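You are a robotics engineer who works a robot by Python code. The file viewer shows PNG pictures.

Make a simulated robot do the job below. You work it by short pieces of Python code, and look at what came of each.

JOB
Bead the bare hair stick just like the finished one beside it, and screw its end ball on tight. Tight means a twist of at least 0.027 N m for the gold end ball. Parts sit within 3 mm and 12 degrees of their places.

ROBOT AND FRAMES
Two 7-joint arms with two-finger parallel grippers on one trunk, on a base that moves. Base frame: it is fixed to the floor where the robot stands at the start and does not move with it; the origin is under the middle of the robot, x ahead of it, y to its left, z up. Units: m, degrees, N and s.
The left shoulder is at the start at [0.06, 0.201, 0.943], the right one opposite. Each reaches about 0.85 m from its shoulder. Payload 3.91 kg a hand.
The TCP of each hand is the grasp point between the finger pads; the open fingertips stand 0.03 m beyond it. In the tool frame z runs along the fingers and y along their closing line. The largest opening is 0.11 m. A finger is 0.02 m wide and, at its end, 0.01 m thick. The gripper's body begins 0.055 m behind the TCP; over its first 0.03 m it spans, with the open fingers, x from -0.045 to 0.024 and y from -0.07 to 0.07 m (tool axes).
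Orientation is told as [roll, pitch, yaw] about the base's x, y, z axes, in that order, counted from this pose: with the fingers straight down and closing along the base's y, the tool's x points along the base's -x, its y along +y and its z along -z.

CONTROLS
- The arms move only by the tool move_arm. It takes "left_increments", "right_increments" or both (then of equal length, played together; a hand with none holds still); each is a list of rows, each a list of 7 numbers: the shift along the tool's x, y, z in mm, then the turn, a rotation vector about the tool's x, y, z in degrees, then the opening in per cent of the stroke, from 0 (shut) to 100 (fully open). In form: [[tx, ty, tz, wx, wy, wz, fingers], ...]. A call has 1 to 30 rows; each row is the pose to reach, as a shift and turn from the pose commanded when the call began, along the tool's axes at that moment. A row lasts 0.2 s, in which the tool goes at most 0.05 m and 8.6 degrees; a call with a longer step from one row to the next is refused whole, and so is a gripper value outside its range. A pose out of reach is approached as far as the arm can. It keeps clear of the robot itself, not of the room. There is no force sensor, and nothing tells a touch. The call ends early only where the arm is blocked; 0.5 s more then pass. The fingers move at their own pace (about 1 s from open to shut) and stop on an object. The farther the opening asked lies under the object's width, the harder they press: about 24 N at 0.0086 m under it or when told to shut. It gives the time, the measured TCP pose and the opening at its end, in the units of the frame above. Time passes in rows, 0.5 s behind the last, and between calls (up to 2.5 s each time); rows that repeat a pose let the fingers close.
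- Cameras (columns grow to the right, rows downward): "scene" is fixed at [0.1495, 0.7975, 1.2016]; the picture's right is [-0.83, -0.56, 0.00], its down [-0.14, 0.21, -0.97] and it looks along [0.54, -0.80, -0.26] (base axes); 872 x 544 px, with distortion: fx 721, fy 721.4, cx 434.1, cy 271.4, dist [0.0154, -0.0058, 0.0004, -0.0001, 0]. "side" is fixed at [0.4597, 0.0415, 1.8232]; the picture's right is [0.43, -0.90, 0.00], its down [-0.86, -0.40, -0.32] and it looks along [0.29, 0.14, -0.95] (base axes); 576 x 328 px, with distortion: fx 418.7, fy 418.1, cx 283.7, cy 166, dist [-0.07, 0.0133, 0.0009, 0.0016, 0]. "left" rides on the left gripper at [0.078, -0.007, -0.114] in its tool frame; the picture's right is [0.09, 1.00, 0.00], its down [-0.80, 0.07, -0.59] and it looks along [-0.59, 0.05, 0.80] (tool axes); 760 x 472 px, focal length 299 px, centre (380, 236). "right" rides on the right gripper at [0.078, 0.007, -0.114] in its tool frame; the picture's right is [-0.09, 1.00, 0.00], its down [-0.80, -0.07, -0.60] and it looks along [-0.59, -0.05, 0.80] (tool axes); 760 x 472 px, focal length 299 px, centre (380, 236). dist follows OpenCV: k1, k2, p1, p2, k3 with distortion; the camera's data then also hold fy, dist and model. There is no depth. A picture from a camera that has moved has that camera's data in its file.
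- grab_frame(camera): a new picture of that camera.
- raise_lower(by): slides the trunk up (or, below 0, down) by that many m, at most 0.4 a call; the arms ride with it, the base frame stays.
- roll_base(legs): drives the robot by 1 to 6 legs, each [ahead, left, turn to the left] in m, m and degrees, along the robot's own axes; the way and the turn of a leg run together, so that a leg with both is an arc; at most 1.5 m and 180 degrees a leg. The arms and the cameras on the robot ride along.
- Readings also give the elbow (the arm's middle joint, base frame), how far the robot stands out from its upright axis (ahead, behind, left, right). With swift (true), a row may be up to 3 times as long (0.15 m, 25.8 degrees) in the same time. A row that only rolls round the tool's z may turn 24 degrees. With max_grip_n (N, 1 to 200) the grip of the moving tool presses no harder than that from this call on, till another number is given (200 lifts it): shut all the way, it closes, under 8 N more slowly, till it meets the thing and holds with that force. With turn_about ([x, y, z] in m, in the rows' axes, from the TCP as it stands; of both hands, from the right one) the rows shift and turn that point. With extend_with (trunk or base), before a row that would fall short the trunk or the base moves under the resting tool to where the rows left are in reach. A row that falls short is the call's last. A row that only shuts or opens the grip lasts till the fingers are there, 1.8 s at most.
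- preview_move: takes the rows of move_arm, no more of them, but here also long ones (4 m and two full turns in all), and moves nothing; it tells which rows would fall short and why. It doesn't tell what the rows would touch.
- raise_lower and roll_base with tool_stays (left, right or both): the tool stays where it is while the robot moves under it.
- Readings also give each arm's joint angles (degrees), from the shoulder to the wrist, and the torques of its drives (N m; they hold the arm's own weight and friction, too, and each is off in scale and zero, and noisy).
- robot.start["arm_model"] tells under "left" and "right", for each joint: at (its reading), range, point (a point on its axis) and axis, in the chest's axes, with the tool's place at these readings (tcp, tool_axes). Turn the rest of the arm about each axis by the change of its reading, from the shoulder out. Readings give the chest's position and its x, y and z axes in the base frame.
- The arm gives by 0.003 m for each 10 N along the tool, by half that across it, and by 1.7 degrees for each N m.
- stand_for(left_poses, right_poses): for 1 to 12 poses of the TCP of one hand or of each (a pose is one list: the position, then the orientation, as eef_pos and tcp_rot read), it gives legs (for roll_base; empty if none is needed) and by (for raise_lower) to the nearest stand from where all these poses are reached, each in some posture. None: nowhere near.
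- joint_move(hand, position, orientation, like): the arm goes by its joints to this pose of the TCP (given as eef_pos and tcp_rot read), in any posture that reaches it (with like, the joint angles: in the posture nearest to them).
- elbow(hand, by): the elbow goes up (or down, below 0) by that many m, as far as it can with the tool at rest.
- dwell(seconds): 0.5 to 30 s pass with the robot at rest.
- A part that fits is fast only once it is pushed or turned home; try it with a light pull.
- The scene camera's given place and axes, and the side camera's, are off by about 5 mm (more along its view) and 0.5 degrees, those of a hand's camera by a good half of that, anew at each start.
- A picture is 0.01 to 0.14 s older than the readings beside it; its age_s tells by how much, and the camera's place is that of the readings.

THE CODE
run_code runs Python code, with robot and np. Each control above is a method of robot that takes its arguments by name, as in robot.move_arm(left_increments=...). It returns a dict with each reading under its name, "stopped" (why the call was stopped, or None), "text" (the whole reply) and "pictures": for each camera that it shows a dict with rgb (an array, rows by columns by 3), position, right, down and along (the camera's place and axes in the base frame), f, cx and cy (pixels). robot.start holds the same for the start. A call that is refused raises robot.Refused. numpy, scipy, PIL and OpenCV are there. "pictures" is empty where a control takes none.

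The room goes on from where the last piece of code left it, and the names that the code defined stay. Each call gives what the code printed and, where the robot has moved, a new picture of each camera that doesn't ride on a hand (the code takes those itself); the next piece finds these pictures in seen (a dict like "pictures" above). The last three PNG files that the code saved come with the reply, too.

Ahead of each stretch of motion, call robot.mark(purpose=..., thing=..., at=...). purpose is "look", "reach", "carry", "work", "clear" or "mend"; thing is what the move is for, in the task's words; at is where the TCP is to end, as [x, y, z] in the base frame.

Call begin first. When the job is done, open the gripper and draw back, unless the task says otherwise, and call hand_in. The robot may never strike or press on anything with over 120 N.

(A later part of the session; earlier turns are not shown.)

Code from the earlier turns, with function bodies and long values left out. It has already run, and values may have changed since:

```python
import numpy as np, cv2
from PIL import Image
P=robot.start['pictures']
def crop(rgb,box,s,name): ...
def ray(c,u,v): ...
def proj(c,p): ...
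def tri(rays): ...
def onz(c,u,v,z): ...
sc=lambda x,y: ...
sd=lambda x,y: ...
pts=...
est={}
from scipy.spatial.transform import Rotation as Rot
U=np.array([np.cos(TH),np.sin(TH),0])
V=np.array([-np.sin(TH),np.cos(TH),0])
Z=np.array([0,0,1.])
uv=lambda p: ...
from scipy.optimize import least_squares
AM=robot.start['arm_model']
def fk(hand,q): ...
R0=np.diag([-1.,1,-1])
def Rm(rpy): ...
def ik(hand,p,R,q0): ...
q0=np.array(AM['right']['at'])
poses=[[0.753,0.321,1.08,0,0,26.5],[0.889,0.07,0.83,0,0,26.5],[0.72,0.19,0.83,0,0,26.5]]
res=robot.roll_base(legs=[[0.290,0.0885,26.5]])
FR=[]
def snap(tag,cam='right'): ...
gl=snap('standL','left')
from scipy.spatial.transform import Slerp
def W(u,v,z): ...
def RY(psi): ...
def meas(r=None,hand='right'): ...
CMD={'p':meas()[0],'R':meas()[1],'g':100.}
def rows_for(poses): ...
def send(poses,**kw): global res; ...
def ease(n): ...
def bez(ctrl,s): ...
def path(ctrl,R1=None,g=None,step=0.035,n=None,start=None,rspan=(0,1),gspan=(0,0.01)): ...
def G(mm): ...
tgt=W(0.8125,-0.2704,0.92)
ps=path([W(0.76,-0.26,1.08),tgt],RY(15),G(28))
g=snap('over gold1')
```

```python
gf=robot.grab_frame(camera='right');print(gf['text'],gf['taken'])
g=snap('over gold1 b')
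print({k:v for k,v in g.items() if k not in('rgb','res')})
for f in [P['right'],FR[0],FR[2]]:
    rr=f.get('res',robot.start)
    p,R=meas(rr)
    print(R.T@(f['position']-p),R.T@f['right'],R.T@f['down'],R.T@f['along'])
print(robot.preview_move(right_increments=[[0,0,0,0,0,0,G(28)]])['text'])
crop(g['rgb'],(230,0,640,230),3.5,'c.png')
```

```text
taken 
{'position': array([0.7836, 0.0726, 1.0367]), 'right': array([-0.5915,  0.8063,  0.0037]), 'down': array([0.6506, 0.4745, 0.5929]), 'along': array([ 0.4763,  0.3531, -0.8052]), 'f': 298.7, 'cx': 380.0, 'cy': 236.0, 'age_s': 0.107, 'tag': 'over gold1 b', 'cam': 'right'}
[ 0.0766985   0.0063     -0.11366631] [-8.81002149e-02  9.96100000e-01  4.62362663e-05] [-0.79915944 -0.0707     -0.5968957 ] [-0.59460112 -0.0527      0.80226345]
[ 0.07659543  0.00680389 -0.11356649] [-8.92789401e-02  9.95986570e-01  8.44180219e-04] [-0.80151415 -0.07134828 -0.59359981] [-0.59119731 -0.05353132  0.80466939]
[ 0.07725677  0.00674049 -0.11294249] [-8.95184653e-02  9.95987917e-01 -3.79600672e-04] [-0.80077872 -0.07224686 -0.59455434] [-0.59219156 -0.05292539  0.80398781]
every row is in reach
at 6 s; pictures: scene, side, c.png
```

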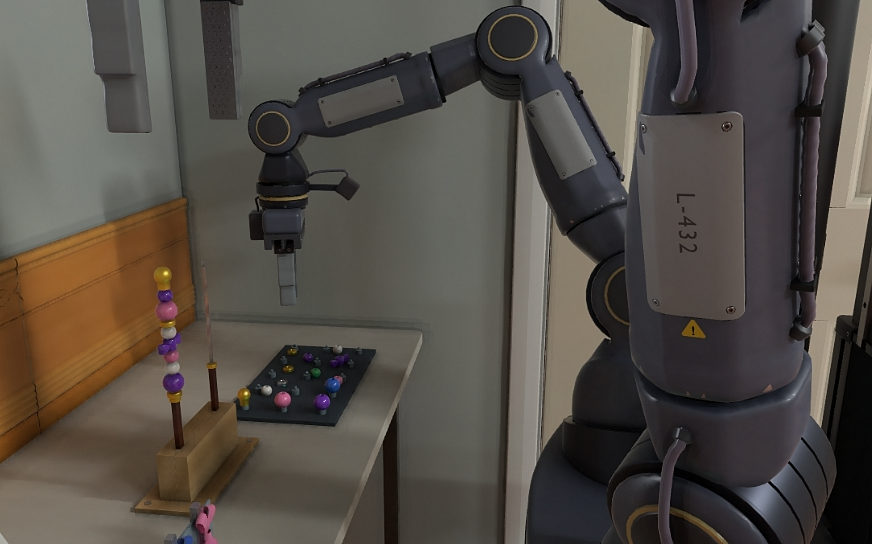

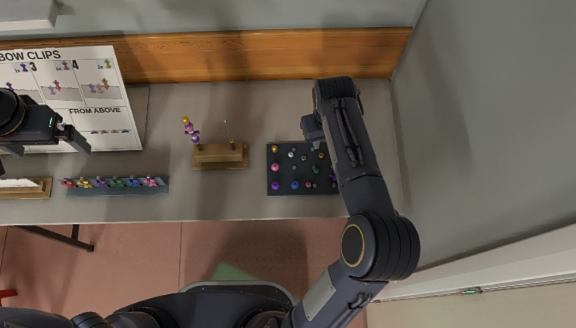

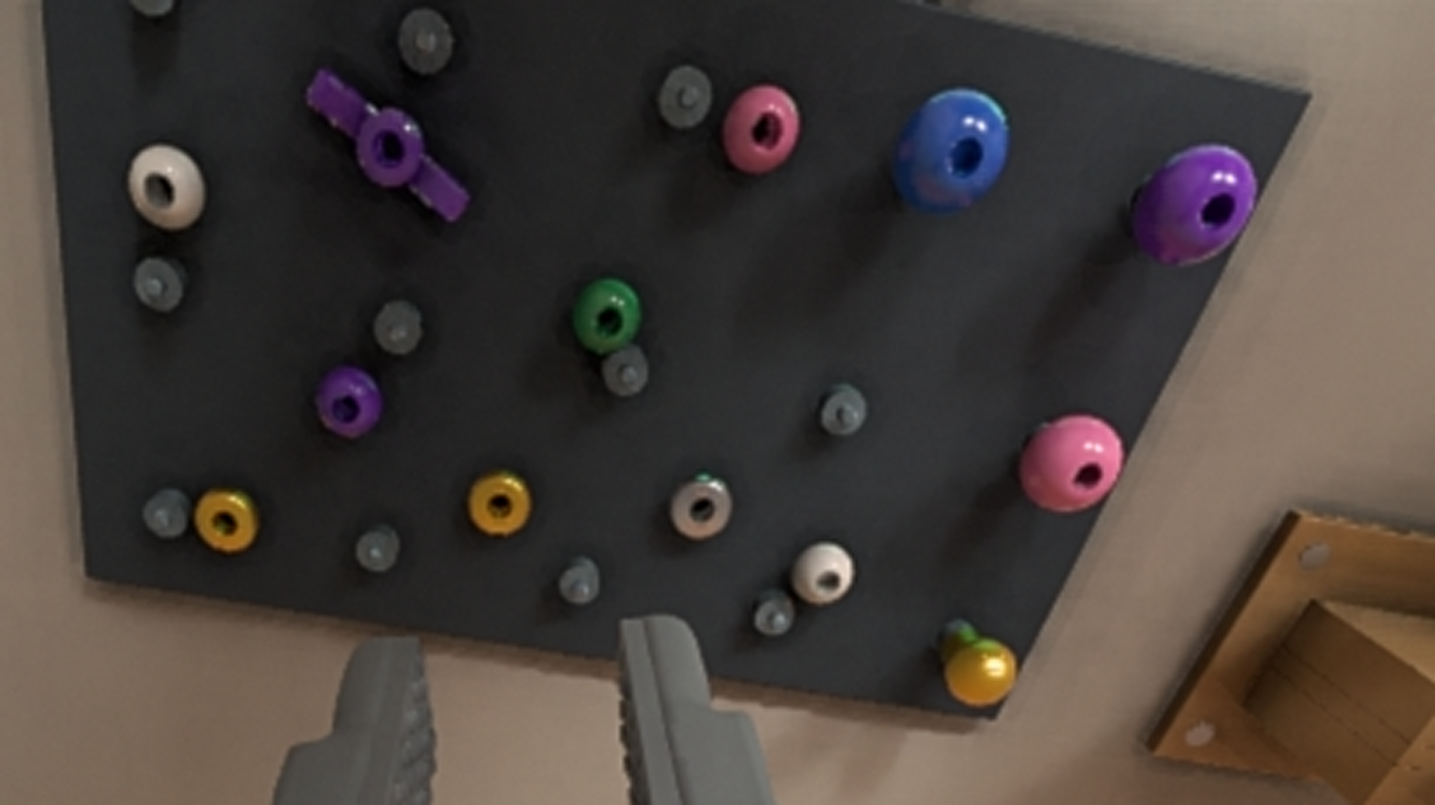

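```python
from scipy.ndimage import map_coordinates, gaussian_filter1d
def avg_snap(tag,cam='right',n=4):
    gs=[robot.grab_frame(camera=cam)['pictures'][cam] for i in range(n)]
    g=dict(gs[-1]);g['rgbf']=np.mean([x['rgb'].astype(np.float32) for x in gs],0);g['rgb']=g['rgbf'].round().astype(np.uint8)
    g['sd']=np.std([x['rgb'].astype(np.float32) for x in gs],0).mean()
    g['tag']=tag;g['cam']=cam;g['res']={k:v for k,v in res.items() if k not in('pictures','text')}
    FR.append(g);return g
def samp(img,xy):
    return np.stack([map_coordinates(img[...,k].astype(np.float32),[xy[...,1],xy[...,0]],order=1,mode='nearest') for k in range(3)],-1)
def dirpix(c,D):
    return np.array([proj(c,c['position']+d) for d in D.reshape(-1,3)]).reshape(D.shape[:-1]+(2,))
def projv(c,Pw):
    d=Pw-c['position'];z=d@c['along'];x=d@c['right']/z;y=d@c['down']/z
    if c.get('dist') is not None:
        k1,k2,p1,p2,k3=c['dist'];r2=x*x+y*y;q=1+k1*r2+k2*r2*r2+k3*r2**3
        x,y=x*q+2*p1*x*y+p2*(r2+2*x*x),y*q+p1*(r2+2*y*y)+2*p2*x*y
    return np.stack([c['cx']+c['f']*x,c['cy']+c.get('fy',c['f'])*y],-1)
def fit_sphere(c,px,ang,win=2.5,its=3,mask=None,ret=False):
    """outline fit: centre pixel and angular radius"""
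    img=c['rgb'];_,d=ray(c,*px);f=c['f']
    for it in range(its):
        e1=c['right']-d*(c['right']@d);e1/=np.linalg.norm(e1);e2=np.cross(d,e1)
        th=np.linspace(0,2*np.pi,72,endpoint=False)
        if mask is not None: th=th[mask(np.degrees(th))]
        rr=ang+np.linspace(-win,win,41)/f
        E=np.cos(th)[:,None]*e1+np.sin(th)[:,None]*e2
        D=d+np.tan(rr)[None,:,None]*E[:,None,:]
        xy=projv(c,c['position']+D);S=samp(img,xy)
        gr=np.linalg.norm(gaussian_filter1d(S,3,axis=1,order=1,mode='nearest'),axis=2)
        k=gr.argmax(1);w=gr.max(1)
        g2=np.clip(gr-0.6*w[:,None],0,None)*(np.abs(np.arange(41)[None]-k[:,None])<10)
        re=(g2*rr).sum(1)/(g2.sum(1)+1e-9)
        A=np.c_[np.cos(th),np.sin(th),np.ones_like(th)]
        s=least_squares(lambda x:(A@x-re*f),[0,0,ang*f],loss='cauchy',f_scale=0.3)
        d=d+(s.x[0]*e1+s.x[1]*e2)/f;d/=np.linalg.norm(d);ang=s.x[2]/f
    return proj(c,c['position']+d),ang,np.median(np.abs(s.fun))
gA=avg_snap('A');gS=avg_snap('S0','scene');gD=avg_snap('D0','side');gL=avg_snap('L0','left')
print(gA['sd'],gS['sd'],gL['sd'])
rad={'ball':8,'Bpink':10,'Bpurple':10,'Bblue':10,'white1':7,'white2':7,'purple':6,'green':6,'pink':6,'gold1':7,'gold2':7,'silver':7}
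z35=lambda x,y:(230+(x+.5)/3.5-.5,(y+.5)/3.5-.5)
initA={'ball':(981,671),'Bpink':(1071,463),'Bpurple':(1195,204),'Bblue':(950,151),'white1':(823,573),'white2':(166,187),'purple':(349,402),'green':(607,316),'pink':(761,129),'gold1':(499,503),'gold2':(227,520),'silver':(701,508)}
OBS=[]
def addfit(c,k,px,**kw):
    a=rad[k]/1000/np.linalg.norm(est[k]-c['position'])
    q,a2,e=fit_sphere(c,px,a,**kw)
    print(c['tag'],k,np.round(px,1),q.round(2),'r mm',round(a2*np.linalg.norm(est[k]-c['position'])*1000,2),'res',round(e,2))
    return q
for k,v in initA.items():OBS.append((gA,k,addfit(gA,k,z35(*v)),0.25))
for k in ['ball','Bpink','Bpurple','Bblue','white1','white2','purple','green']:
    OBS.append((gS,k,addfit(gS,k,sc(*pts[k][0]),win=2),0.3))
for k in ['gold1','gold2','silver']:OBS.append((gS,k,np.array(sc(*pts[k][0])),0.5))
crop(FR[0]['rgb'],(170,100,510,290),4,'a.png')
crop(gL['rgb'],(0,40,320,220),4,'b.png')
crop(gS['rgb'],(240,220,340,320),8,'c.png')
```

```text
1.8078195 0.6023411 4.144239
A ball [509.9 191.4] [509.64 191.72] r mm 7.59 res 0.15
A Bpink [535.6 131.9] [535.29 132.22] r mm 9.55 res 0.09
A Bpurple [571.1  57.9] [570.52  58.6 ] r mm 9.63 res 0.16
A Bblue [501.1  42.8] [502.11  41.81] r mm 8.65 res 0.29
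A white1 [464.8 163.4] [464.54 163.48] r mm 6.66 res 0.11
A white2 [277.1  53.1] [277.29  53.23] r mm 6.57 res 0.03
A purple [329.4 114.5] [329.22 114.46] r mm 6.54 res 0.14
A green [403.1  89.9] [402.91  90.01] r mm 6.58 res 0.14
A pink [447.1  36.5] [446.82  36.64] r mm 6.59 res 0.09
A gold1 [372.2 143.4] [372.23 143.74] r mm 6.54 res 0.17
A gold2 [294.5 148.2] [293.94 148.55] r mm 6.32 res 0.19
A silver [429.9 144.8] [429.88 144.68] r mm 6.51 res 0.18
S0 ball [243.9 393.6] [243.4  393.51] r mm 7.41 res 0.16
S0 Bpink [282.4 399.1] [282.26 399.16] r mm 9.83 res 0.13
S0 Bpurple [321.4 401.6] [321.41 401.46] r mm 9.9 res 0.18
S0 Bblue [332.1 384.6] [331.82 384.98] r mm 9.85 res 0.16
S0 white1 [266.1 389.9] [266.63 389.71] r mm 6.25 res 0.29
S0 white2 [337.1 348.9] [337.06 348.75] r mm 6.83 res 0.19
S0 purple [307.9 357.1] [308.53 356.73] r mm 5.43 res 0.36
S0 green [315.1 372.4] [315.81 371.84] r mm 5.86 res 0.2
at 6 s; pictures: a.png, b.png, c.png
```

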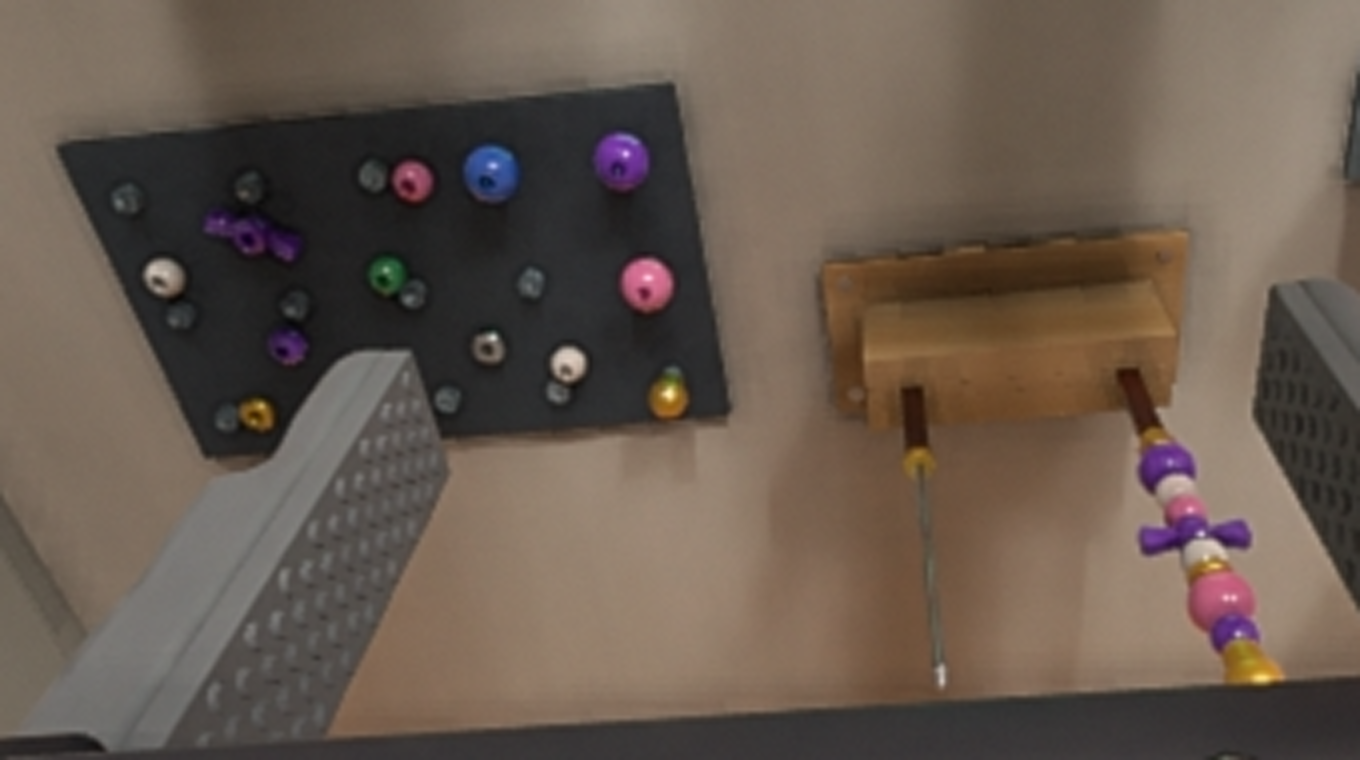

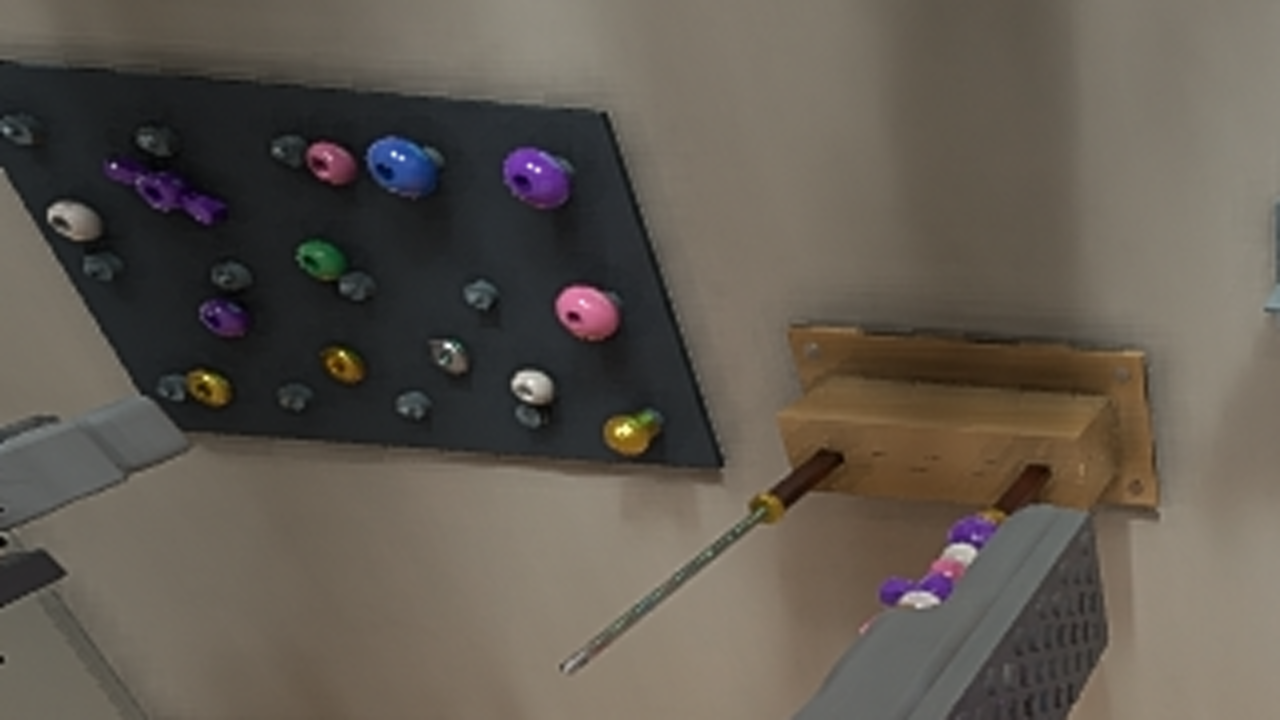

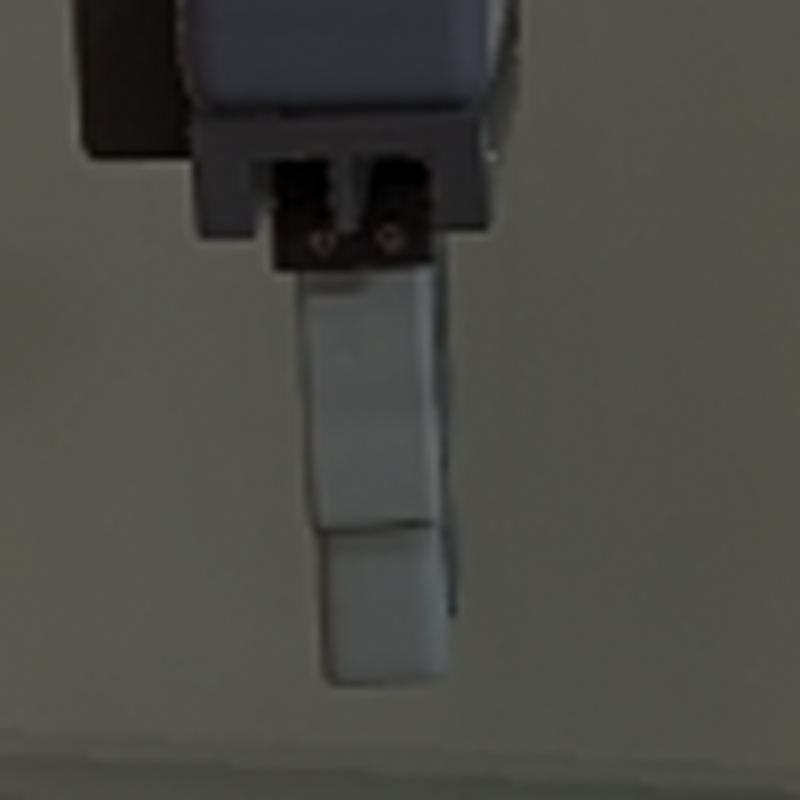

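```python
zz=lambda x0,y0,s:(lambda x,y:np.array([x0+(x+.5)/s-.5,y0+(y+.5)/s-.5]))
gR0=FR[0];gR0['tag']='R0'
zr=zz(170,100,4);zl=zz(0,40,4)
for k in rad: rad[k]={'ball':7.6,'Bpink':9.7,'Bpurple':9.7,'Bblue':9.7}.get(k,6.6)
for k,v in {'ball':(669,398),'Bpink':(647,285),'Bpurple':(621,162),'Bblue':(491,173),'white1':(568,364),'white2':(163,277),'purple':(287,346),'green':(387,275),'pink':(412,181),'gold2':(257,414),'silver':(488,346)}.items():
    OBS.append((gR0,k,addfit(gR0,k,zr(*v),win=1.8),0.3))
for k,v in {'ball':(627,434),'Bpink':(587,312),'Bpurple':(537,178),'Bblue':(402,167),'white1':(532,386),'white2':(74,220),'purple':(224,317),'green':(321,260),'pink':(331,162),'gold2':(209,387),'silver':(449,356),'gold1':(343,364)}.items():
    OBS.append((gL,k,addfit(gL,k,zl(*v),win=1.8),0.3))
for k in list(rad)+['tip','collar','ref ball','mat_fl','mat_fr','mat_br']:
    OBS.append((gD,k,np.array(sd(*pts[k][1])),0.5))
for k in ['collar','ref ball']:OBS.append((gS,k,np.array(sc(*pts[k][0])),0.4))
OBS+= [(gR0,'collar',zr(920,461),.4),(gL,'collar',zl(767,507),.4),(gR0,'tip',zr(941,685),.6),(gL,'tip',zl(565,669),.5),(gS,'tip',zz(140,255,7)(441,42),.6)]
OBS+= [(gR0,'mat_fl',zr(674,84),.5),(gR0,'mat_fr',zr(58,146),.5),(gR0,'mat_br',zr(206,457),.5),(gR0,'mat_bl',zr(731,414),.5),
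       (gL,'mat_fl',zl(606,113),.5),(gL,'mat_bl',zl(723,467),.5),(gA,'mat_fl',np.array(z35(1311,96)),.6),(gA,'mat_bl',np.array(z35(996,719)),.5),(gA,'mat_br',np.array(z35(86,576)),.5),
       (gS,'mat_fr',zz(230,335,8)(1168,117),.5),(gS,'mat_br',zz(230,335,8)(443,80),.5),(gS,'mat_fl',zz(230,335,8)(842,708),.6)]
est['mat_bl']=W(0.85,-0.131,0.801)
# nominal camera in tool frame
CAMN={'right':(np.array([0.0775,0.0068,-0.1135]),np.array([[-0.0883,0.9961,0],[-0.8006,-0.0710,-0.5950],[-0.5927,-0.0525,0.8037]]).T),
      'left':(np.array([0.0775,-0.0068,-0.1135]),np.array([[0.0883,0.9961,0],[-0.8006,0.0710,-0.5950],[-0.5927,0.0525,0.8037]]).T)}
def orth(M):
    u,s,vt=np.linalg.svd(M);return u@vt
CAMN={k:(a,orth(b)) for k,(a,b) in CAMN.items()}
def camR(c):return orth(np.array([c['right'],c['down'],c['along']]).T)
def mkcam(c,p,R):
    d={k:c[k] for k in('f','cx','cy','fy','dist','rgb','tag') if k in c}
    d.update(position=p,right=R[:,0],down=R[:,1],along=R[:,2]);return d
def tool_of(c):
    """tool pose from the TCP reading and from the camera's place, averaged"""
    p,R=meas(c['res'],c['cam']);t,Rc=CAMN[c['cam']]
    R2=camR(c)@Rc.T;p2=c['position']-R2@t
    return (p+p2)/2,orth(R+R2)
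rv=lambda w:Rot.from_rotvec(w).as_matrix()
TOOLPTS={}   # points fixed in the right tool's frame: (frame, toolframe-pic, point, px, sigma)
TOBS=[]
def BA(verbose=True):
    global CAL,LM,POSE
    names=sorted({o[1] for o in OBS});fr=[]
    for o in OBS+[(t[1],) for t in TOBS]:
        if o[0]['cam'] in('left','right') and not any(o[0] is f for f in fr):fr.append(o[0])
    T0=[tool_of(f) for f in fr];cams=['scene','side','left','right']
    x0=np.r_[np.zeros(24+6*len(fr)),np.concatenate([est[k] for k in names])*1000]
    fid={id(f):i for i,f in enumerate(fr)}
    def unpack(x):
        cal={k:(x[6*i:6*i+3]/1000,np.radians(x[6*i+3:6*i+6])) for i,k in enumerate(cams)}
        po=[(T0[i][0]+x[24+6*i:27+6*i]/1000,rv(np.radians(x[27+6*i:30+6*i]))@T0[i][1]) for i in range(len(fr))]
        lm=dict(zip(names,x[24+6*len(fr):].reshape(-1,3)/1000));return cal,po,lm
    def getcam(c,cal,po,cache):
        if id(c) in cache:return cache[id(c)]
        dt,dw=cal[c['cam']]
        if c['cam'] in('scene','side'):m=mkcam(c,c['position']+dt,camR(c)@rv(dw))
        else:
            p,R=po[fid[id(c)]];t,Rc=CAMN[c['cam']];m=mkcam(c,p+R@(t+dt),R@Rc@rv(dw))
        cache[id(c)]=m;return m
    def f(x):
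        cal,po,lm=unpack(x);cache={}
        r=[(projv(getcam(c,cal,po,cache),lm[k])-px)/s for c,k,px,s in OBS]
        for c,h,tp,px,s in TOBS:
            p,R=po[fid[id(h)]];r.append((projv(getcam(c,cal,po,cache),p+R@tp)-px)/s)
        pr=np.r_[x[:12]/np.tile([5,5,5,.5,.5,.5],2),x[12:24]/np.tile([2.5,2.5,2.5,.3,.3,.3],2),x[24:24+6*len(fr)]/np.tile([.5,.5,.5,.1,.1,.1],len(fr))]
        return np.r_[np.concatenate(r),pr]
    s=least_squares(f,x0,loss='soft_l1',f_scale=1.5)
    CAL,po,LM=unpack(s.x);POSE={id(f):po[i] for i,f in enumerate(fr)}
    cov=np.sqrt(np.diag(np.linalg.inv(s.jac.T@s.jac)))
    if verbose:
        for i,k in enumerate(cams):print(k,s.x[6*i:6*i+6].round(2),cov[6*i:6*i+6].round(2))
        for i,f_ in enumerate(fr):print(f_['tag'],s.x[24+6*i:30+6*i].round(2))
        for i,k in enumerate(names):print(k,uv(LM[k]),cov[24+6*len(fr)+3*i:][:3].round(2))
        rr=s.fun[:2*(len(OBS)+len(TOBS))].reshape(-1,2);print('rms',np.sqrt((rr**2).mean()))
        for o,q in zip(OBS+[(t[0],str(t[2])) for t in TOBS],rr):
            if np.abs(q).max()>2.5:print('  out',o[0]['tag'],o[1],q.round(1))
    est.update(LM)
def calcam(c,pose=None):
    dt,dw=CAL[c['cam']]
    if c['cam'] in('scene','side'):return mkcam(c,c['position']+dt,camR(c)@rv(dw))
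    p,R=pose or POSE.get(id(c)) or tool_of(c);t,Rc=CAMN[c['cam']];return mkcam(c,p+R@(t+dt),R@Rc@rv(dw))
BA()
def topview(c,z,u0=0.70,u1=0.86,v0=-0.375,v1=-0.125,s=5):
    us=np.arange(u1,u0,-0.001/s);vs=np.arange(v1,v0,-0.001/s)
    Pw=us[:,None,None]*U+vs[None,:,None]*V+Z*z
    xy=projv(c,Pw).astype(np.float32)
    return cv2.remap(c['rgb'],xy[...,0],xy[...,1],cv2.INTER_CUBIC)
Image.fromarray(topview(calcam(gA),est['purple'][2])).save('a.png')
cS=calcam(gS);p,R=POSE[id(gA)]
im=cv2.resize(gS['rgb'][220:320,240:340],None,fx=8,fy=8,interpolation=cv2.INTER_CUBIC);im=np.clip(im*1.8,0,255).astype(np.uint8)
for sx in(-1,1):
  for y in(0.0142,0.0242,-0.0142,-0.0242):
    q=(proj(cS,p+R@[sx*.01,y,.03])-[240,220]+.5)*8-.5;cv2.circle(im,tuple(q.round().astype(int)),2,(255,0,0) if y>0 else (0,255,0),-1)
Image.fromarray(im).save('b.png')
cA=calcam(gA);im=cv2.resize(gA['rgb'][160:290,280:480],None,fx=6,fy=6,interpolation=cv2.INTER_CUBIC)
for sx in(-1,1):
  for y in(0.01425,0.0242,-0.01425,-0.0242):
   for z in (0.03,0.015,0):
    q=(proj(cA,p+R@[sx*.01,y,z])-[280,160]+.5)*6-.5;cv2.circle(im,tuple(q.round().astype(int)),2,(255,0,0) if sx>0 else (0,255,0),-1)
Image.fromarray(im).save('c.png')
```

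```text
R0 ball [336.9 199.1] [336.5  200.11] r mm 6.68 res 0.37
R0 Bpink [331.4 170.9] [331.37 170.67] r mm 9.68 res 0.08
R0 Bpurple [324.9 140.1] [324.94 140.  ] r mm 9.73 res 0.08
R0 Bblue [292.4 142.9] [292.29 143.09] r mm 9.62 res 0.12
R0 white1 [311.6 190.6] [311.65 190.6 ] r mm 6.79 res 0.07
R0 white2 [210.4 168.9] [210.6  168.91] r mm 6.82 res 0.07
R0 purple [241.4 186.1] [241.44 186.34] r mm 6.88 res 0.2
R0 green [266.4 168.4] [266.19 168.77] r mm 6.32 res 0.49
R0 pink [272.6 144.9] [272.69 144.87] r mm 6.84 res 0.06
R0 gold2 [233.9 203.1] [233.88 203.31] r mm 5.94 res 0.15
R0 silver [291.6 186.1] [291.66 186.57] r mm 6.08 res 0.11
L0 ball [156.4 148.1] [157.1  149.45] r mm 6.1 res 0.24
L0 Bpink [146.4 117.6] [146.34 117.76] r mm 9.6 res 0.09
L0 Bpurple [133.9  84.1] [133.82  84.18] r mm 9.82 res 0.12
L0 Bblue [100.1  81.4] [99.86 81.31] r mm 9.57 res 0.13
L0 white1 [132.6 136.1] [132.62 136.24] r mm 6.55 res 0.11
L0 white2 [18.1 94.6] [18.01 94.82] r mm 6.66 res 0.05
L0 purple [ 55.6 118.9] [ 55.3  119.08] r mm 6.52 res 0.18
L0 green [ 79.9 104.6] [ 80.19 104.85] r mm 6.8 res 0.17
L0 pink [82.4 80.1] [82.22 80.19] r mm 6.58 res 0.12
L0 gold2 [ 51.9 136.4] [ 51.99 136.84] r mm 5.72 res 0.25
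L0 silver [111.9 128.6] [112.68 129.76] r mm 4.31 res 0.13
L0 gold1 [ 85.4 130.6] [ 85.42 131.24] r mm 5.12 res 0.16
scene [ 1.55 -7.24 -6.03 -0.45 -0.24 -0.13] [3.21 2.87 3.46 0.23 0.18 0.25]
side [ 0.3  -0.12  1.04  0.14  0.01  0.27] [3.94 4.18 3.27 0.23 0.23 0.22]
left [-0.67 -0.14 -1.16 -0.12 -0.21  0.09] [1.96 1.86 2.01 0.21 0.19 0.19]
right [ 0.67  1.25  0.18  0.14  0.05 -0.07] [1.96 1.98 1.95 0.19 0.15 0.18]
A [ 0.06  0.01 -0.07  0.01  0.01  0.02]
R0 [-0.1   0.04  0.06 -0.02  0.   -0.01]
L0 [ 0.03  0.01  0.04 -0.   -0.01 -0.02]
Bblue [ 0.7321 -0.2008  0.8049] [1.97 2.08 2.36]
Bpink [ 0.7826 -0.1514  0.8044] [1.93 2.02 2.34]
Bpurple [ 0.7329 -0.1514  0.8045] [1.94 2.04 2.31]
ball [ 0.8328 -0.1512  0.8085] [1.94 2.   2.38]
collar [ 0.8213 -0.0483  0.891 ] [1.97 1.86 2.27]
gold1 [ 0.8173 -0.2732  0.7923] [2.03 2.12 2.58]
gold2 [ 0.8327 -0.337   0.7918] [2.13 2.18 2.78]
green [ 0.7727 -0.2574  0.7961] [2.01 2.11 2.5 ]
mat_bl [ 0.854  -0.129   0.7877] [2.   2.05 2.56]
mat_br [ 0.8547 -0.3719  0.7879] [2.35 2.25 3.07]
mat_fl [ 0.7115 -0.1293  0.7873] [1.97 2.09 2.37]
mat_fr [ 0.712  -0.3711  0.7884] [2.33 2.43 3.01]
pink [ 0.7356 -0.2355  0.7957] [2.   2.11 2.44]
purple [ 0.7991 -0.3094  0.7963] [2.06 2.15 2.64]
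ref ball [0.8213 0.0353 1.0149] [2.18 1.92 2.19]
silver [ 0.8101 -0.2259  0.7919] [1.99 2.08 2.49]
tip [ 0.8211 -0.0483  1.0072] [1.98 1.77 2.14]
white1 [ 0.8191 -0.1934  0.7958] [1.97 2.05 2.43]
white2 [ 0.7651 -0.3479  0.7957] [2.09 2.21 2.77]
rms 0.7066700341308377
  out L0 silver [-0.9 -2.6]
at 6 s; pictures: a.png, b.png, c.png
```

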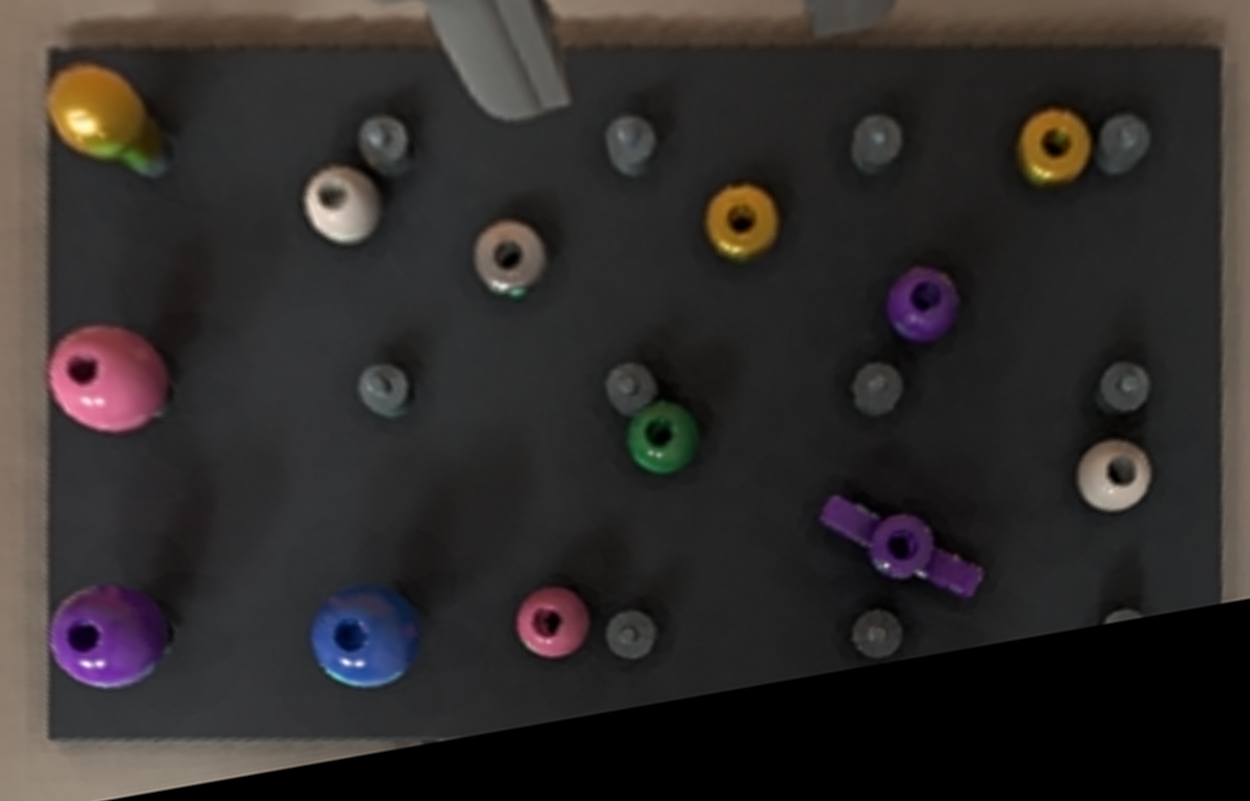

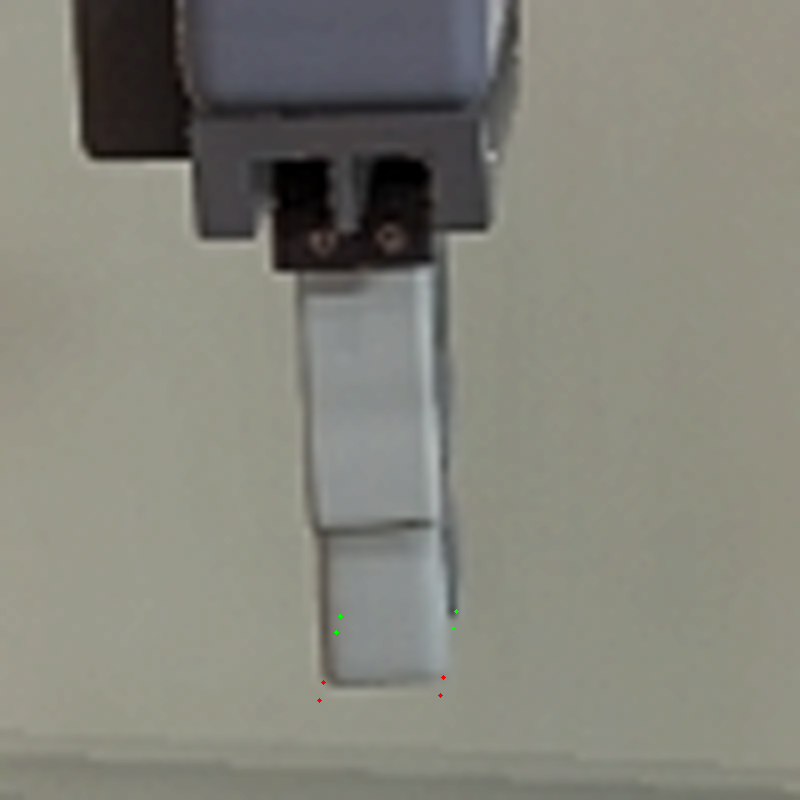

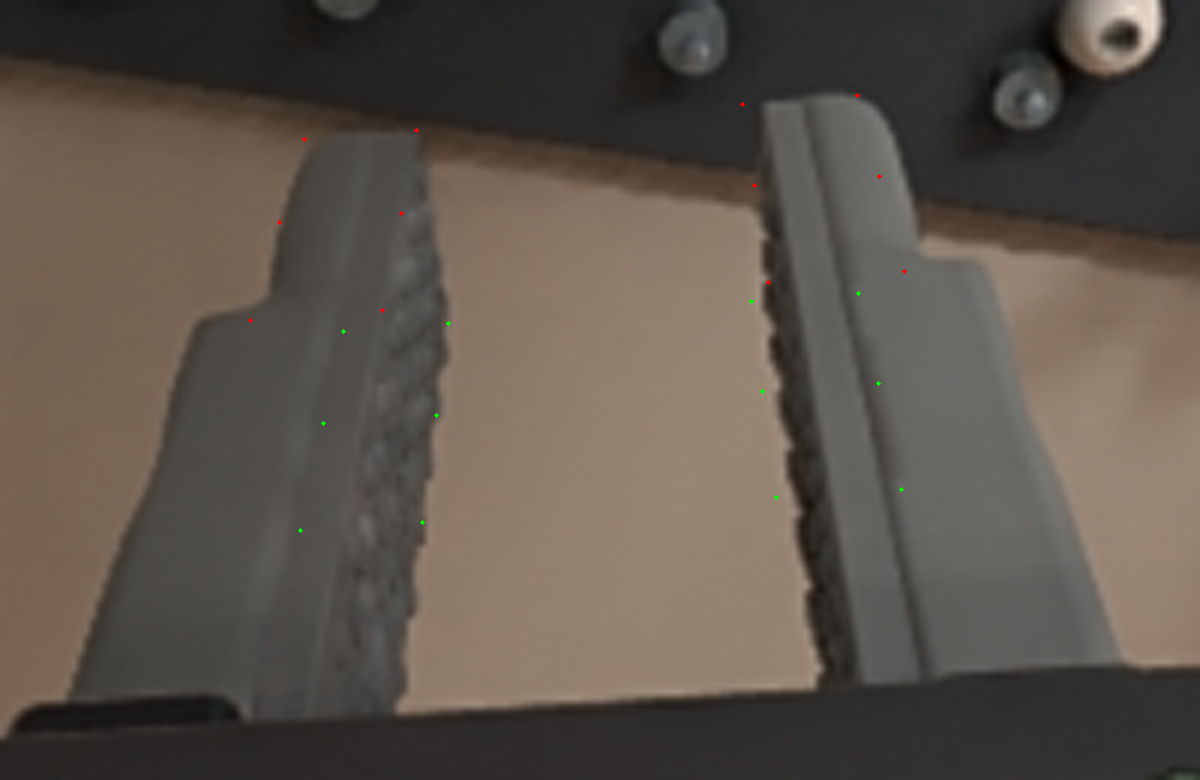

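```python
za=zz(280,160,6);zs=zz(240,220,8)
TOBS[:]=[(gR0,gR0,np.array([.01,-.0558,.03]),zr(411,352),.7),(gR0,gR0,np.array([-.01,-.0555,.03]),zr(449,467),1.0),
 (gR0,gR0,np.array([.01,.0558,.03]),zr(1270,287),.7),(gR0,gR0,np.array([-.01,.0555,.03]),zr(1254,412),1.0),
 (gA,gA,np.array([.01,-.0149,.03]),za(420,133),.7),(gA,gA,np.array([.01,.0149,.03]),za(763,103),.7),
 (gS,gA,np.array([0,.020,.03]),zs(385,684),.6),(gS,gA,np.array([.01,-.0149,.03]),zs(456,616),.6)]
BA()
OFF=POSE[id(gA)][0]-CMD['p'];print('off',uv(OFF))
ZM=np.mean([est[k][2] for k in('gold1','gold2','silver')])-0.0025;print('mat',ZM,np.mean([est[k][2] for k in('white1','white2','pink','purple','green')])-0.0064)
t=est['gold1'].copy();t[2]=ZM+0.03+0.018
send(path([t-OFF],RY(15),G(22),step=0.025))
gB=avg_snap('B');gS1=avg_snap('S1','scene')
print(uv(tool_of(gB)[0]),uv(t))
crop(gB['rgb'],(260,60,520,260),5,'a.png')
crop(gS1['rgb'],(240,320,340,400),10,'b.png')
```

```text
scene [ 1.49 -7.87 -6.9  -0.48 -0.3  -0.16] [3.02 2.71 3.22 0.2  0.16 0.23]
side [ 0.81 -0.55  0.36  0.15  0.02  0.22] [3.86 4.15 3.05 0.22 0.22 0.21]
left [-0.73 -0.76 -0.43 -0.12 -0.16  0.06] [1.72 1.55 1.69 0.2  0.16 0.17]
right [ 0.11  0.13  1.65  0.13  0.09 -0.13] [0.52 0.45 0.54 0.17 0.14 0.15]
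A [ 0.1  -0.04 -0.08  0.    0.    0.01]
R0 [-0.17  0.11  0.11 -0.01  0.02 -0.01]
L0 [ 0.04 -0.01  0.02 -0.   -0.01 -0.01]
Bblue [ 0.7329 -0.2017  0.8032] [0.67 0.68 0.9 ]
Bpink [ 0.7834 -0.1522  0.8026] [0.7  0.71 0.88]
Bpurple [ 0.7336 -0.1523  0.8027] [0.69 0.72 0.87]
ball [ 0.8337 -0.1519  0.8068] [0.74 0.71 0.93]
collar [ 0.8221 -0.049   0.8894] [0.93 0.71 1.07]
gold1 [ 0.8183 -0.2741  0.7904] [0.74 0.68 1.03]
gold2 [ 0.8338 -0.338   0.7899] [0.87 0.74 1.18]
green [ 0.7736 -0.2583  0.7942] [0.68 0.67 0.96]
mat_bl [ 0.8549 -0.1297  0.7858] [0.9  0.87 1.24]
mat_br [ 0.856  -0.373   0.7859] [1.23 0.88 1.58]
mat_fl [ 0.7122 -0.1301  0.7855] [0.78 0.84 1.03]
mat_fr [ 0.713  -0.3722  0.7865] [1.27 1.3  1.66]
pink [ 0.7364 -0.2364  0.7939] [0.67 0.68 0.97]
purple [ 0.8002 -0.3104  0.7945] [0.74 0.69 1.04]
ref ball [0.8219 0.0348 1.0135] [1.49 1.11 1.31]
silver [ 0.811  -0.2267  0.7901] [0.72 0.69 0.98]
tip [ 0.8218 -0.049   1.0057] [1.04 0.7  1.07]
white1 [ 0.82   -0.1942  0.794 ] [0.72 0.69 0.9 ]
white2 [ 0.7661 -0.3489  0.7938] [0.76 0.78 1.17]
rms 0.7446606550605475
  out L0 silver [-0.9 -2.6]
  out R0 [-0.01   -0.0555  0.03  ] [1.5 2.7]
off [-0.0021  0.0007  0.0032]
mat 0.7876421670604397 0.7876918795439677
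t 6.8 stopped None uvz [ 0.8189 -0.2755  0.8338] err mm [-1.5 -0.6  1.4] rot [0.2, -0.2, 41.4] gap 0.0223 q [10.4, 34.5, 6.0, 85.9, -26.8, 60.4, -7.4]
[ 0.8187 -0.2758  0.8337] [ 0.8183 -0.2741  0.8356]
at 7 s; pictures: scene, side, a.png, b.png
```

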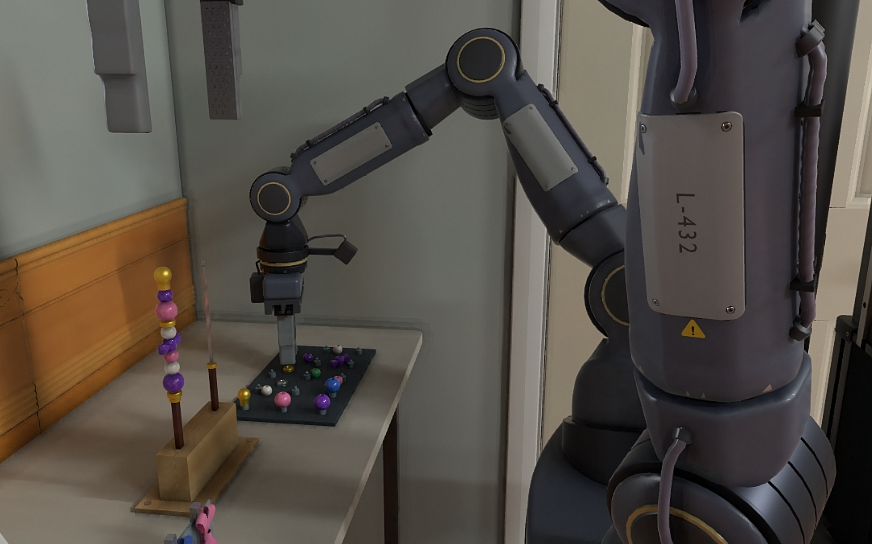

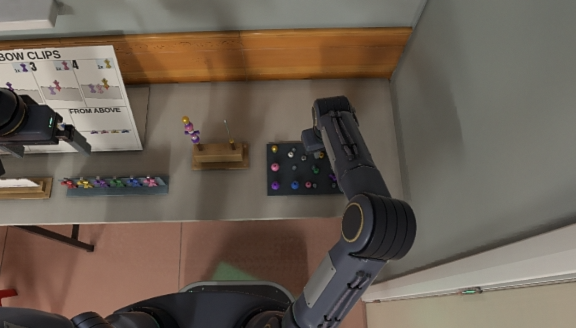

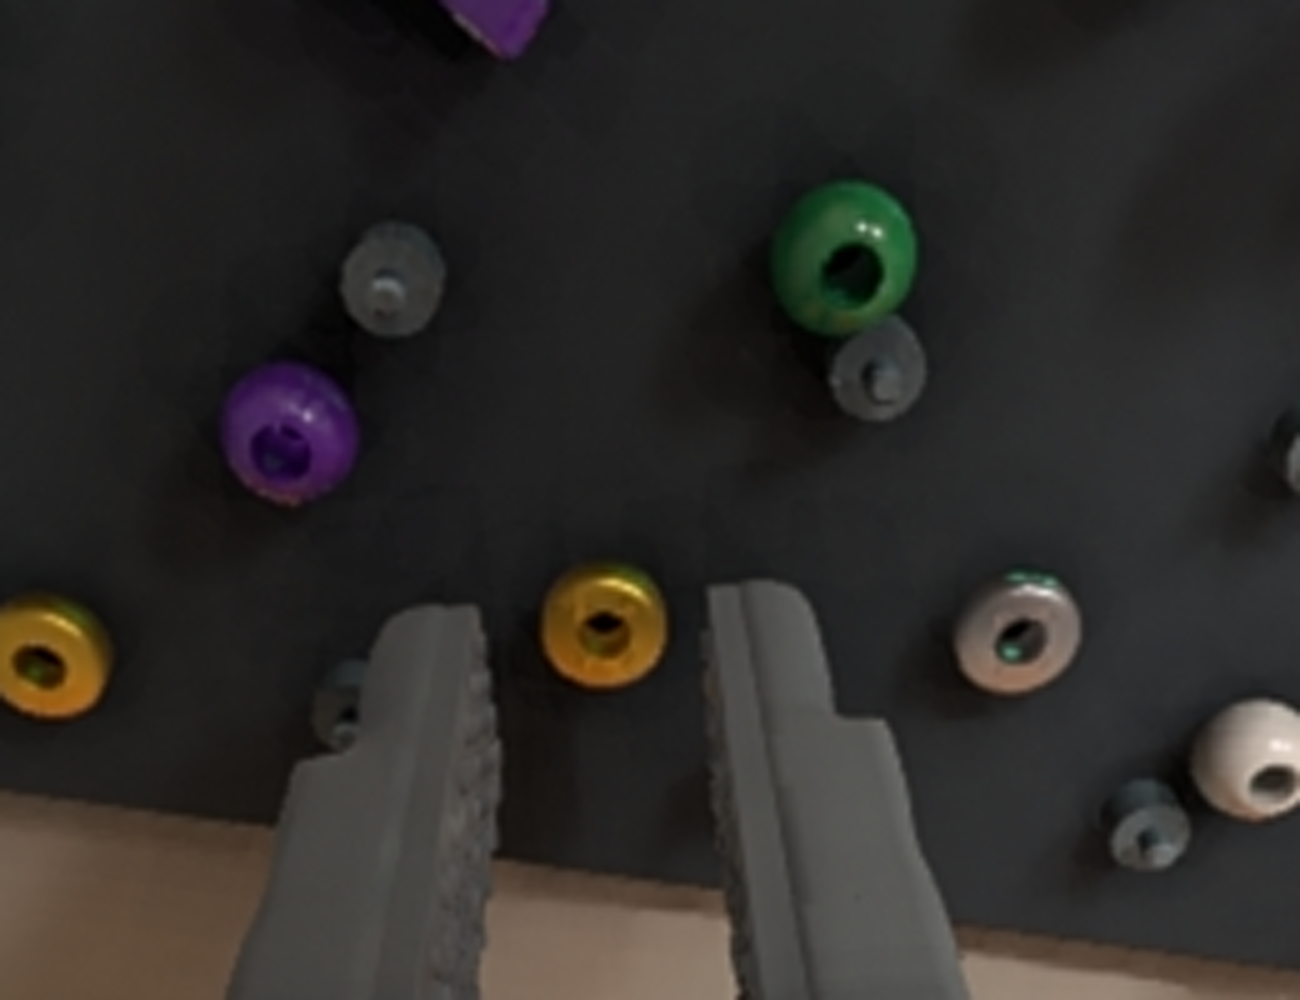

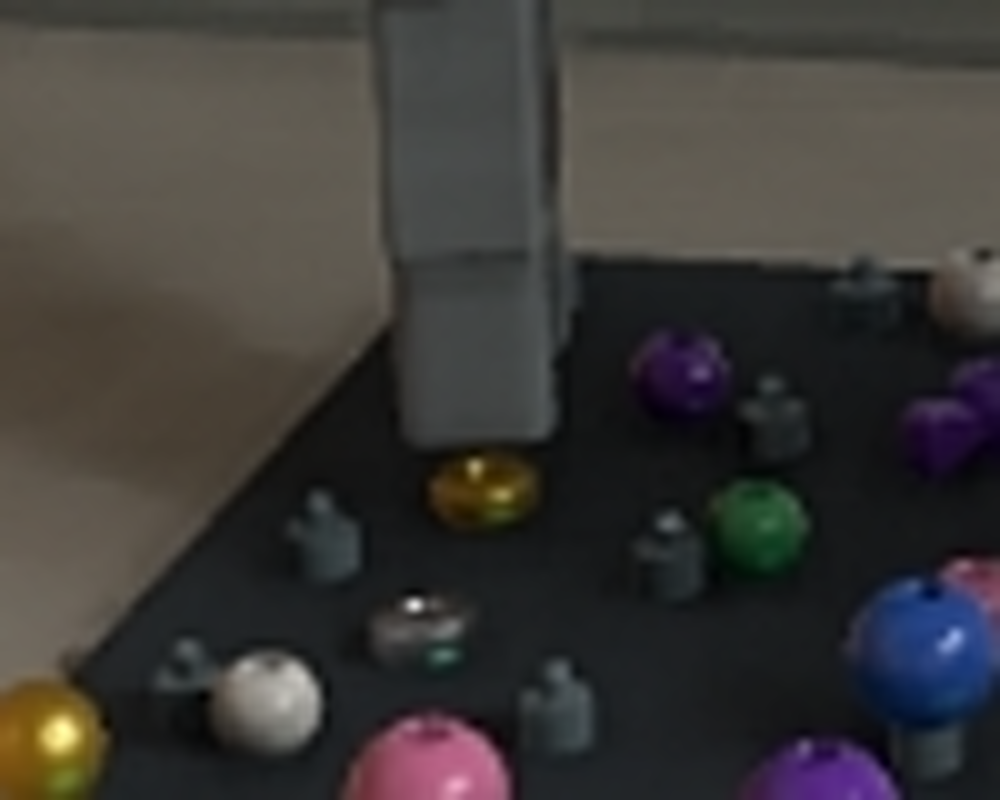

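```python
ONTRAY=['Bpink','Bpurple','Bblue','white1','white2','purple','green','pink','gold1','gold2','silver','ball']
def auto(g,names=None,verbose=True,skip=()):
    c=calcam(g);H,Wd=g['rgb'].shape[:2];new=[]
    for k in (names or ONTRAY):
        if k in skip:continue
        d=est[k]-c['position']
        if d@c['along']<0.03:continue
        px=projv(c,est[k]);a=rad[k]/1000/np.linalg.norm(d)
        if not(a*400<px[0]<Wd-a*400 and a*400<px[1]<255):continue
        q,a2,e=fit_sphere(g,px,a,win=3,its=4)
        r=a2*np.linalg.norm(d)*1000;ok=abs(r-rad[k])<0.5 and e<0.3 and np.linalg.norm(q-px)<5
        if verbose:print(k,px.round(1),(q-px).round(2),'r',round(r,2),'e',round(e,2),ok)
        if ok:new.append((g,k,q,0.25 if k[:4] not in('gold','silv','ball') else 0.35))
    return new
OBS+=auto(gB)
zb=zz(260,60,5);zs=zz(240,320,10)
TOBS+=[(gB,gB,np.array([.01,-.0119,.03]),zb(477,606),.7),(gB,gB,np.array([.01,.0119,.03]),zb(708,587),.7),(gS1,gB,np.array([0,.017,.03]),zs(481,443),.5)]
OBS[:]=[o for o in OBS if not(o[0] is gL and o[1] in('silver','ball','gold1','gold2'))]
OBS+=[(gS1,'gold1',zs(485,492),.3),(gS1,'silver',zs(421,632),.3)]
BA()
p,R=POSE[id(gB)];print(uv(p),'spacer in tool',(R.T@(est['gold1']-p)*1000).round(2),'tool z',uv(R[:,2]))
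ZM=np.mean([est[k][2] for k in('gold1','gold2','silver')])-0.0025;print('mat',ZM,np.mean([est[k][2] for k in('white1','white2','pink','purple','green')])-0.0064)
```

```text
Bpink [627.4 172.5] [-4.93  0.36] r 9.83 e 0.14 True
Bpurple [706.3  63.2] [-7.98  1.54] r 9.72 e 0.21 False
Bblue [600.7  36.3] [-8.12  4.02] r 9.58 e 0.13 False
white1 [513.9 211.2] [-3.39  0.25] r 6.94 e 0.1 True
white2 [234.4  53.7] [-0.83  2.33] r 6.88 e 0.05 True
purple [319.  145.5] [-1.61  0.84] r 6.77 e 0.14 True
green [431.4 110.4] [-3.2   1.15] r 6.81 e 0.1 True
pink [506.9  27.3] [-4.82  2.66] r 6.89 e 0.08 False
gold1 [382.2 184.7] [-1.78  1.4 ] r 6.41 e 0.54 False
gold2 [269.3 190.7] [-0.76  0.26] r 6.82 e 0.36 False
silver [465.4 186.1] [-1.98  1.2 ] r 6.17 e 0.5 False
ball [577.3 251.9] [-4.14  0.49] r 7.46 e 0.69 False
scene [ 0.58 -6.76 -7.77 -0.44 -0.31 -0.07] [2.91 2.61 3.16 0.19 0.15 0.22]
side [ 0.64 -0.48  1.03  0.17  0.05  0.22] [3.86 4.15 3.03 0.22 0.21 0.21]
left [-0.24  0.18 -1.39 -0.2  -0.14  0.07] [1.76 1.53 1.77 0.2  0.16 0.17]
right [ 0.2   0.17  1.5   0.1   0.06 -0.13] [0.46 0.39 0.5  0.15 0.12 0.15]
A [ 0.77 -0.23 -0.64 -0.02 -0.04  0.02]
R0 [-0.1   0.12  0.04  0.01  0.01 -0.01]
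L0 [ 0.01  0.01  0.05  0.   -0.02 -0.02]
B [-0.57  0.15  0.54  0.    0.03 -0.01]
Bblue [ 0.7336 -0.2022  0.8022] [0.61 0.52 0.8 ]
Bpink [ 0.7841 -0.1526  0.8017] [0.62 0.54 0.75]
Bpurple [ 0.7342 -0.1526  0.8017] [0.62 0.56 0.77]
ball [ 0.8343 -0.1525  0.8062] [0.67 0.56 0.81]
collar [ 0.8229 -0.049   0.8887] [0.88 0.61 1.02]
gold1 [ 0.8192 -0.2747  0.7892] [0.67 0.49 0.86]
gold2 [ 0.8347 -0.3387  0.7891] [0.84 0.53 1.18]
green [ 0.7743 -0.259   0.7933] [0.6  0.47 0.82]
mat_bl [ 0.8559 -0.1299  0.7848] [0.83 0.74 1.14]
mat_br [ 0.8568 -0.3738  0.7853] [1.16 0.69 1.46]
mat_fl [ 0.7128 -0.1305  0.7845] [0.7  0.71 0.96]
mat_fr [ 0.7136 -0.373   0.7856] [1.23 1.16 1.55]
pink [ 0.7371 -0.2369  0.7929] [0.61 0.51 0.87]
purple [ 0.8009 -0.3111  0.7937] [0.66 0.47 0.88]
ref ball [0.8225 0.0348 1.013 ] [1.47 1.08 1.3 ]
silver [ 0.8117 -0.2273  0.7893] [0.64 0.5  0.81]
tip [ 0.8225 -0.0492  1.0053] [1.02 0.65 1.06]
white1 [ 0.8209 -0.1947  0.7931] [0.63 0.51 0.76]
white2 [ 0.7668 -0.3496  0.793 ] [0.69 0.56 1.02]
rms 0.6586324252476548
  out R0 [-0.01   -0.0555  0.03  ] [1.7 2.6]
[ 0.8182 -0.2754  0.8342] spacer in tool [-1.01  0.23 44.98] tool z [ 0.0011  0.0043 -1.    ]
mat 0.7867267153889089 0.7868145902903436
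at 7 s; pictures: none, as the robot has not moved
```

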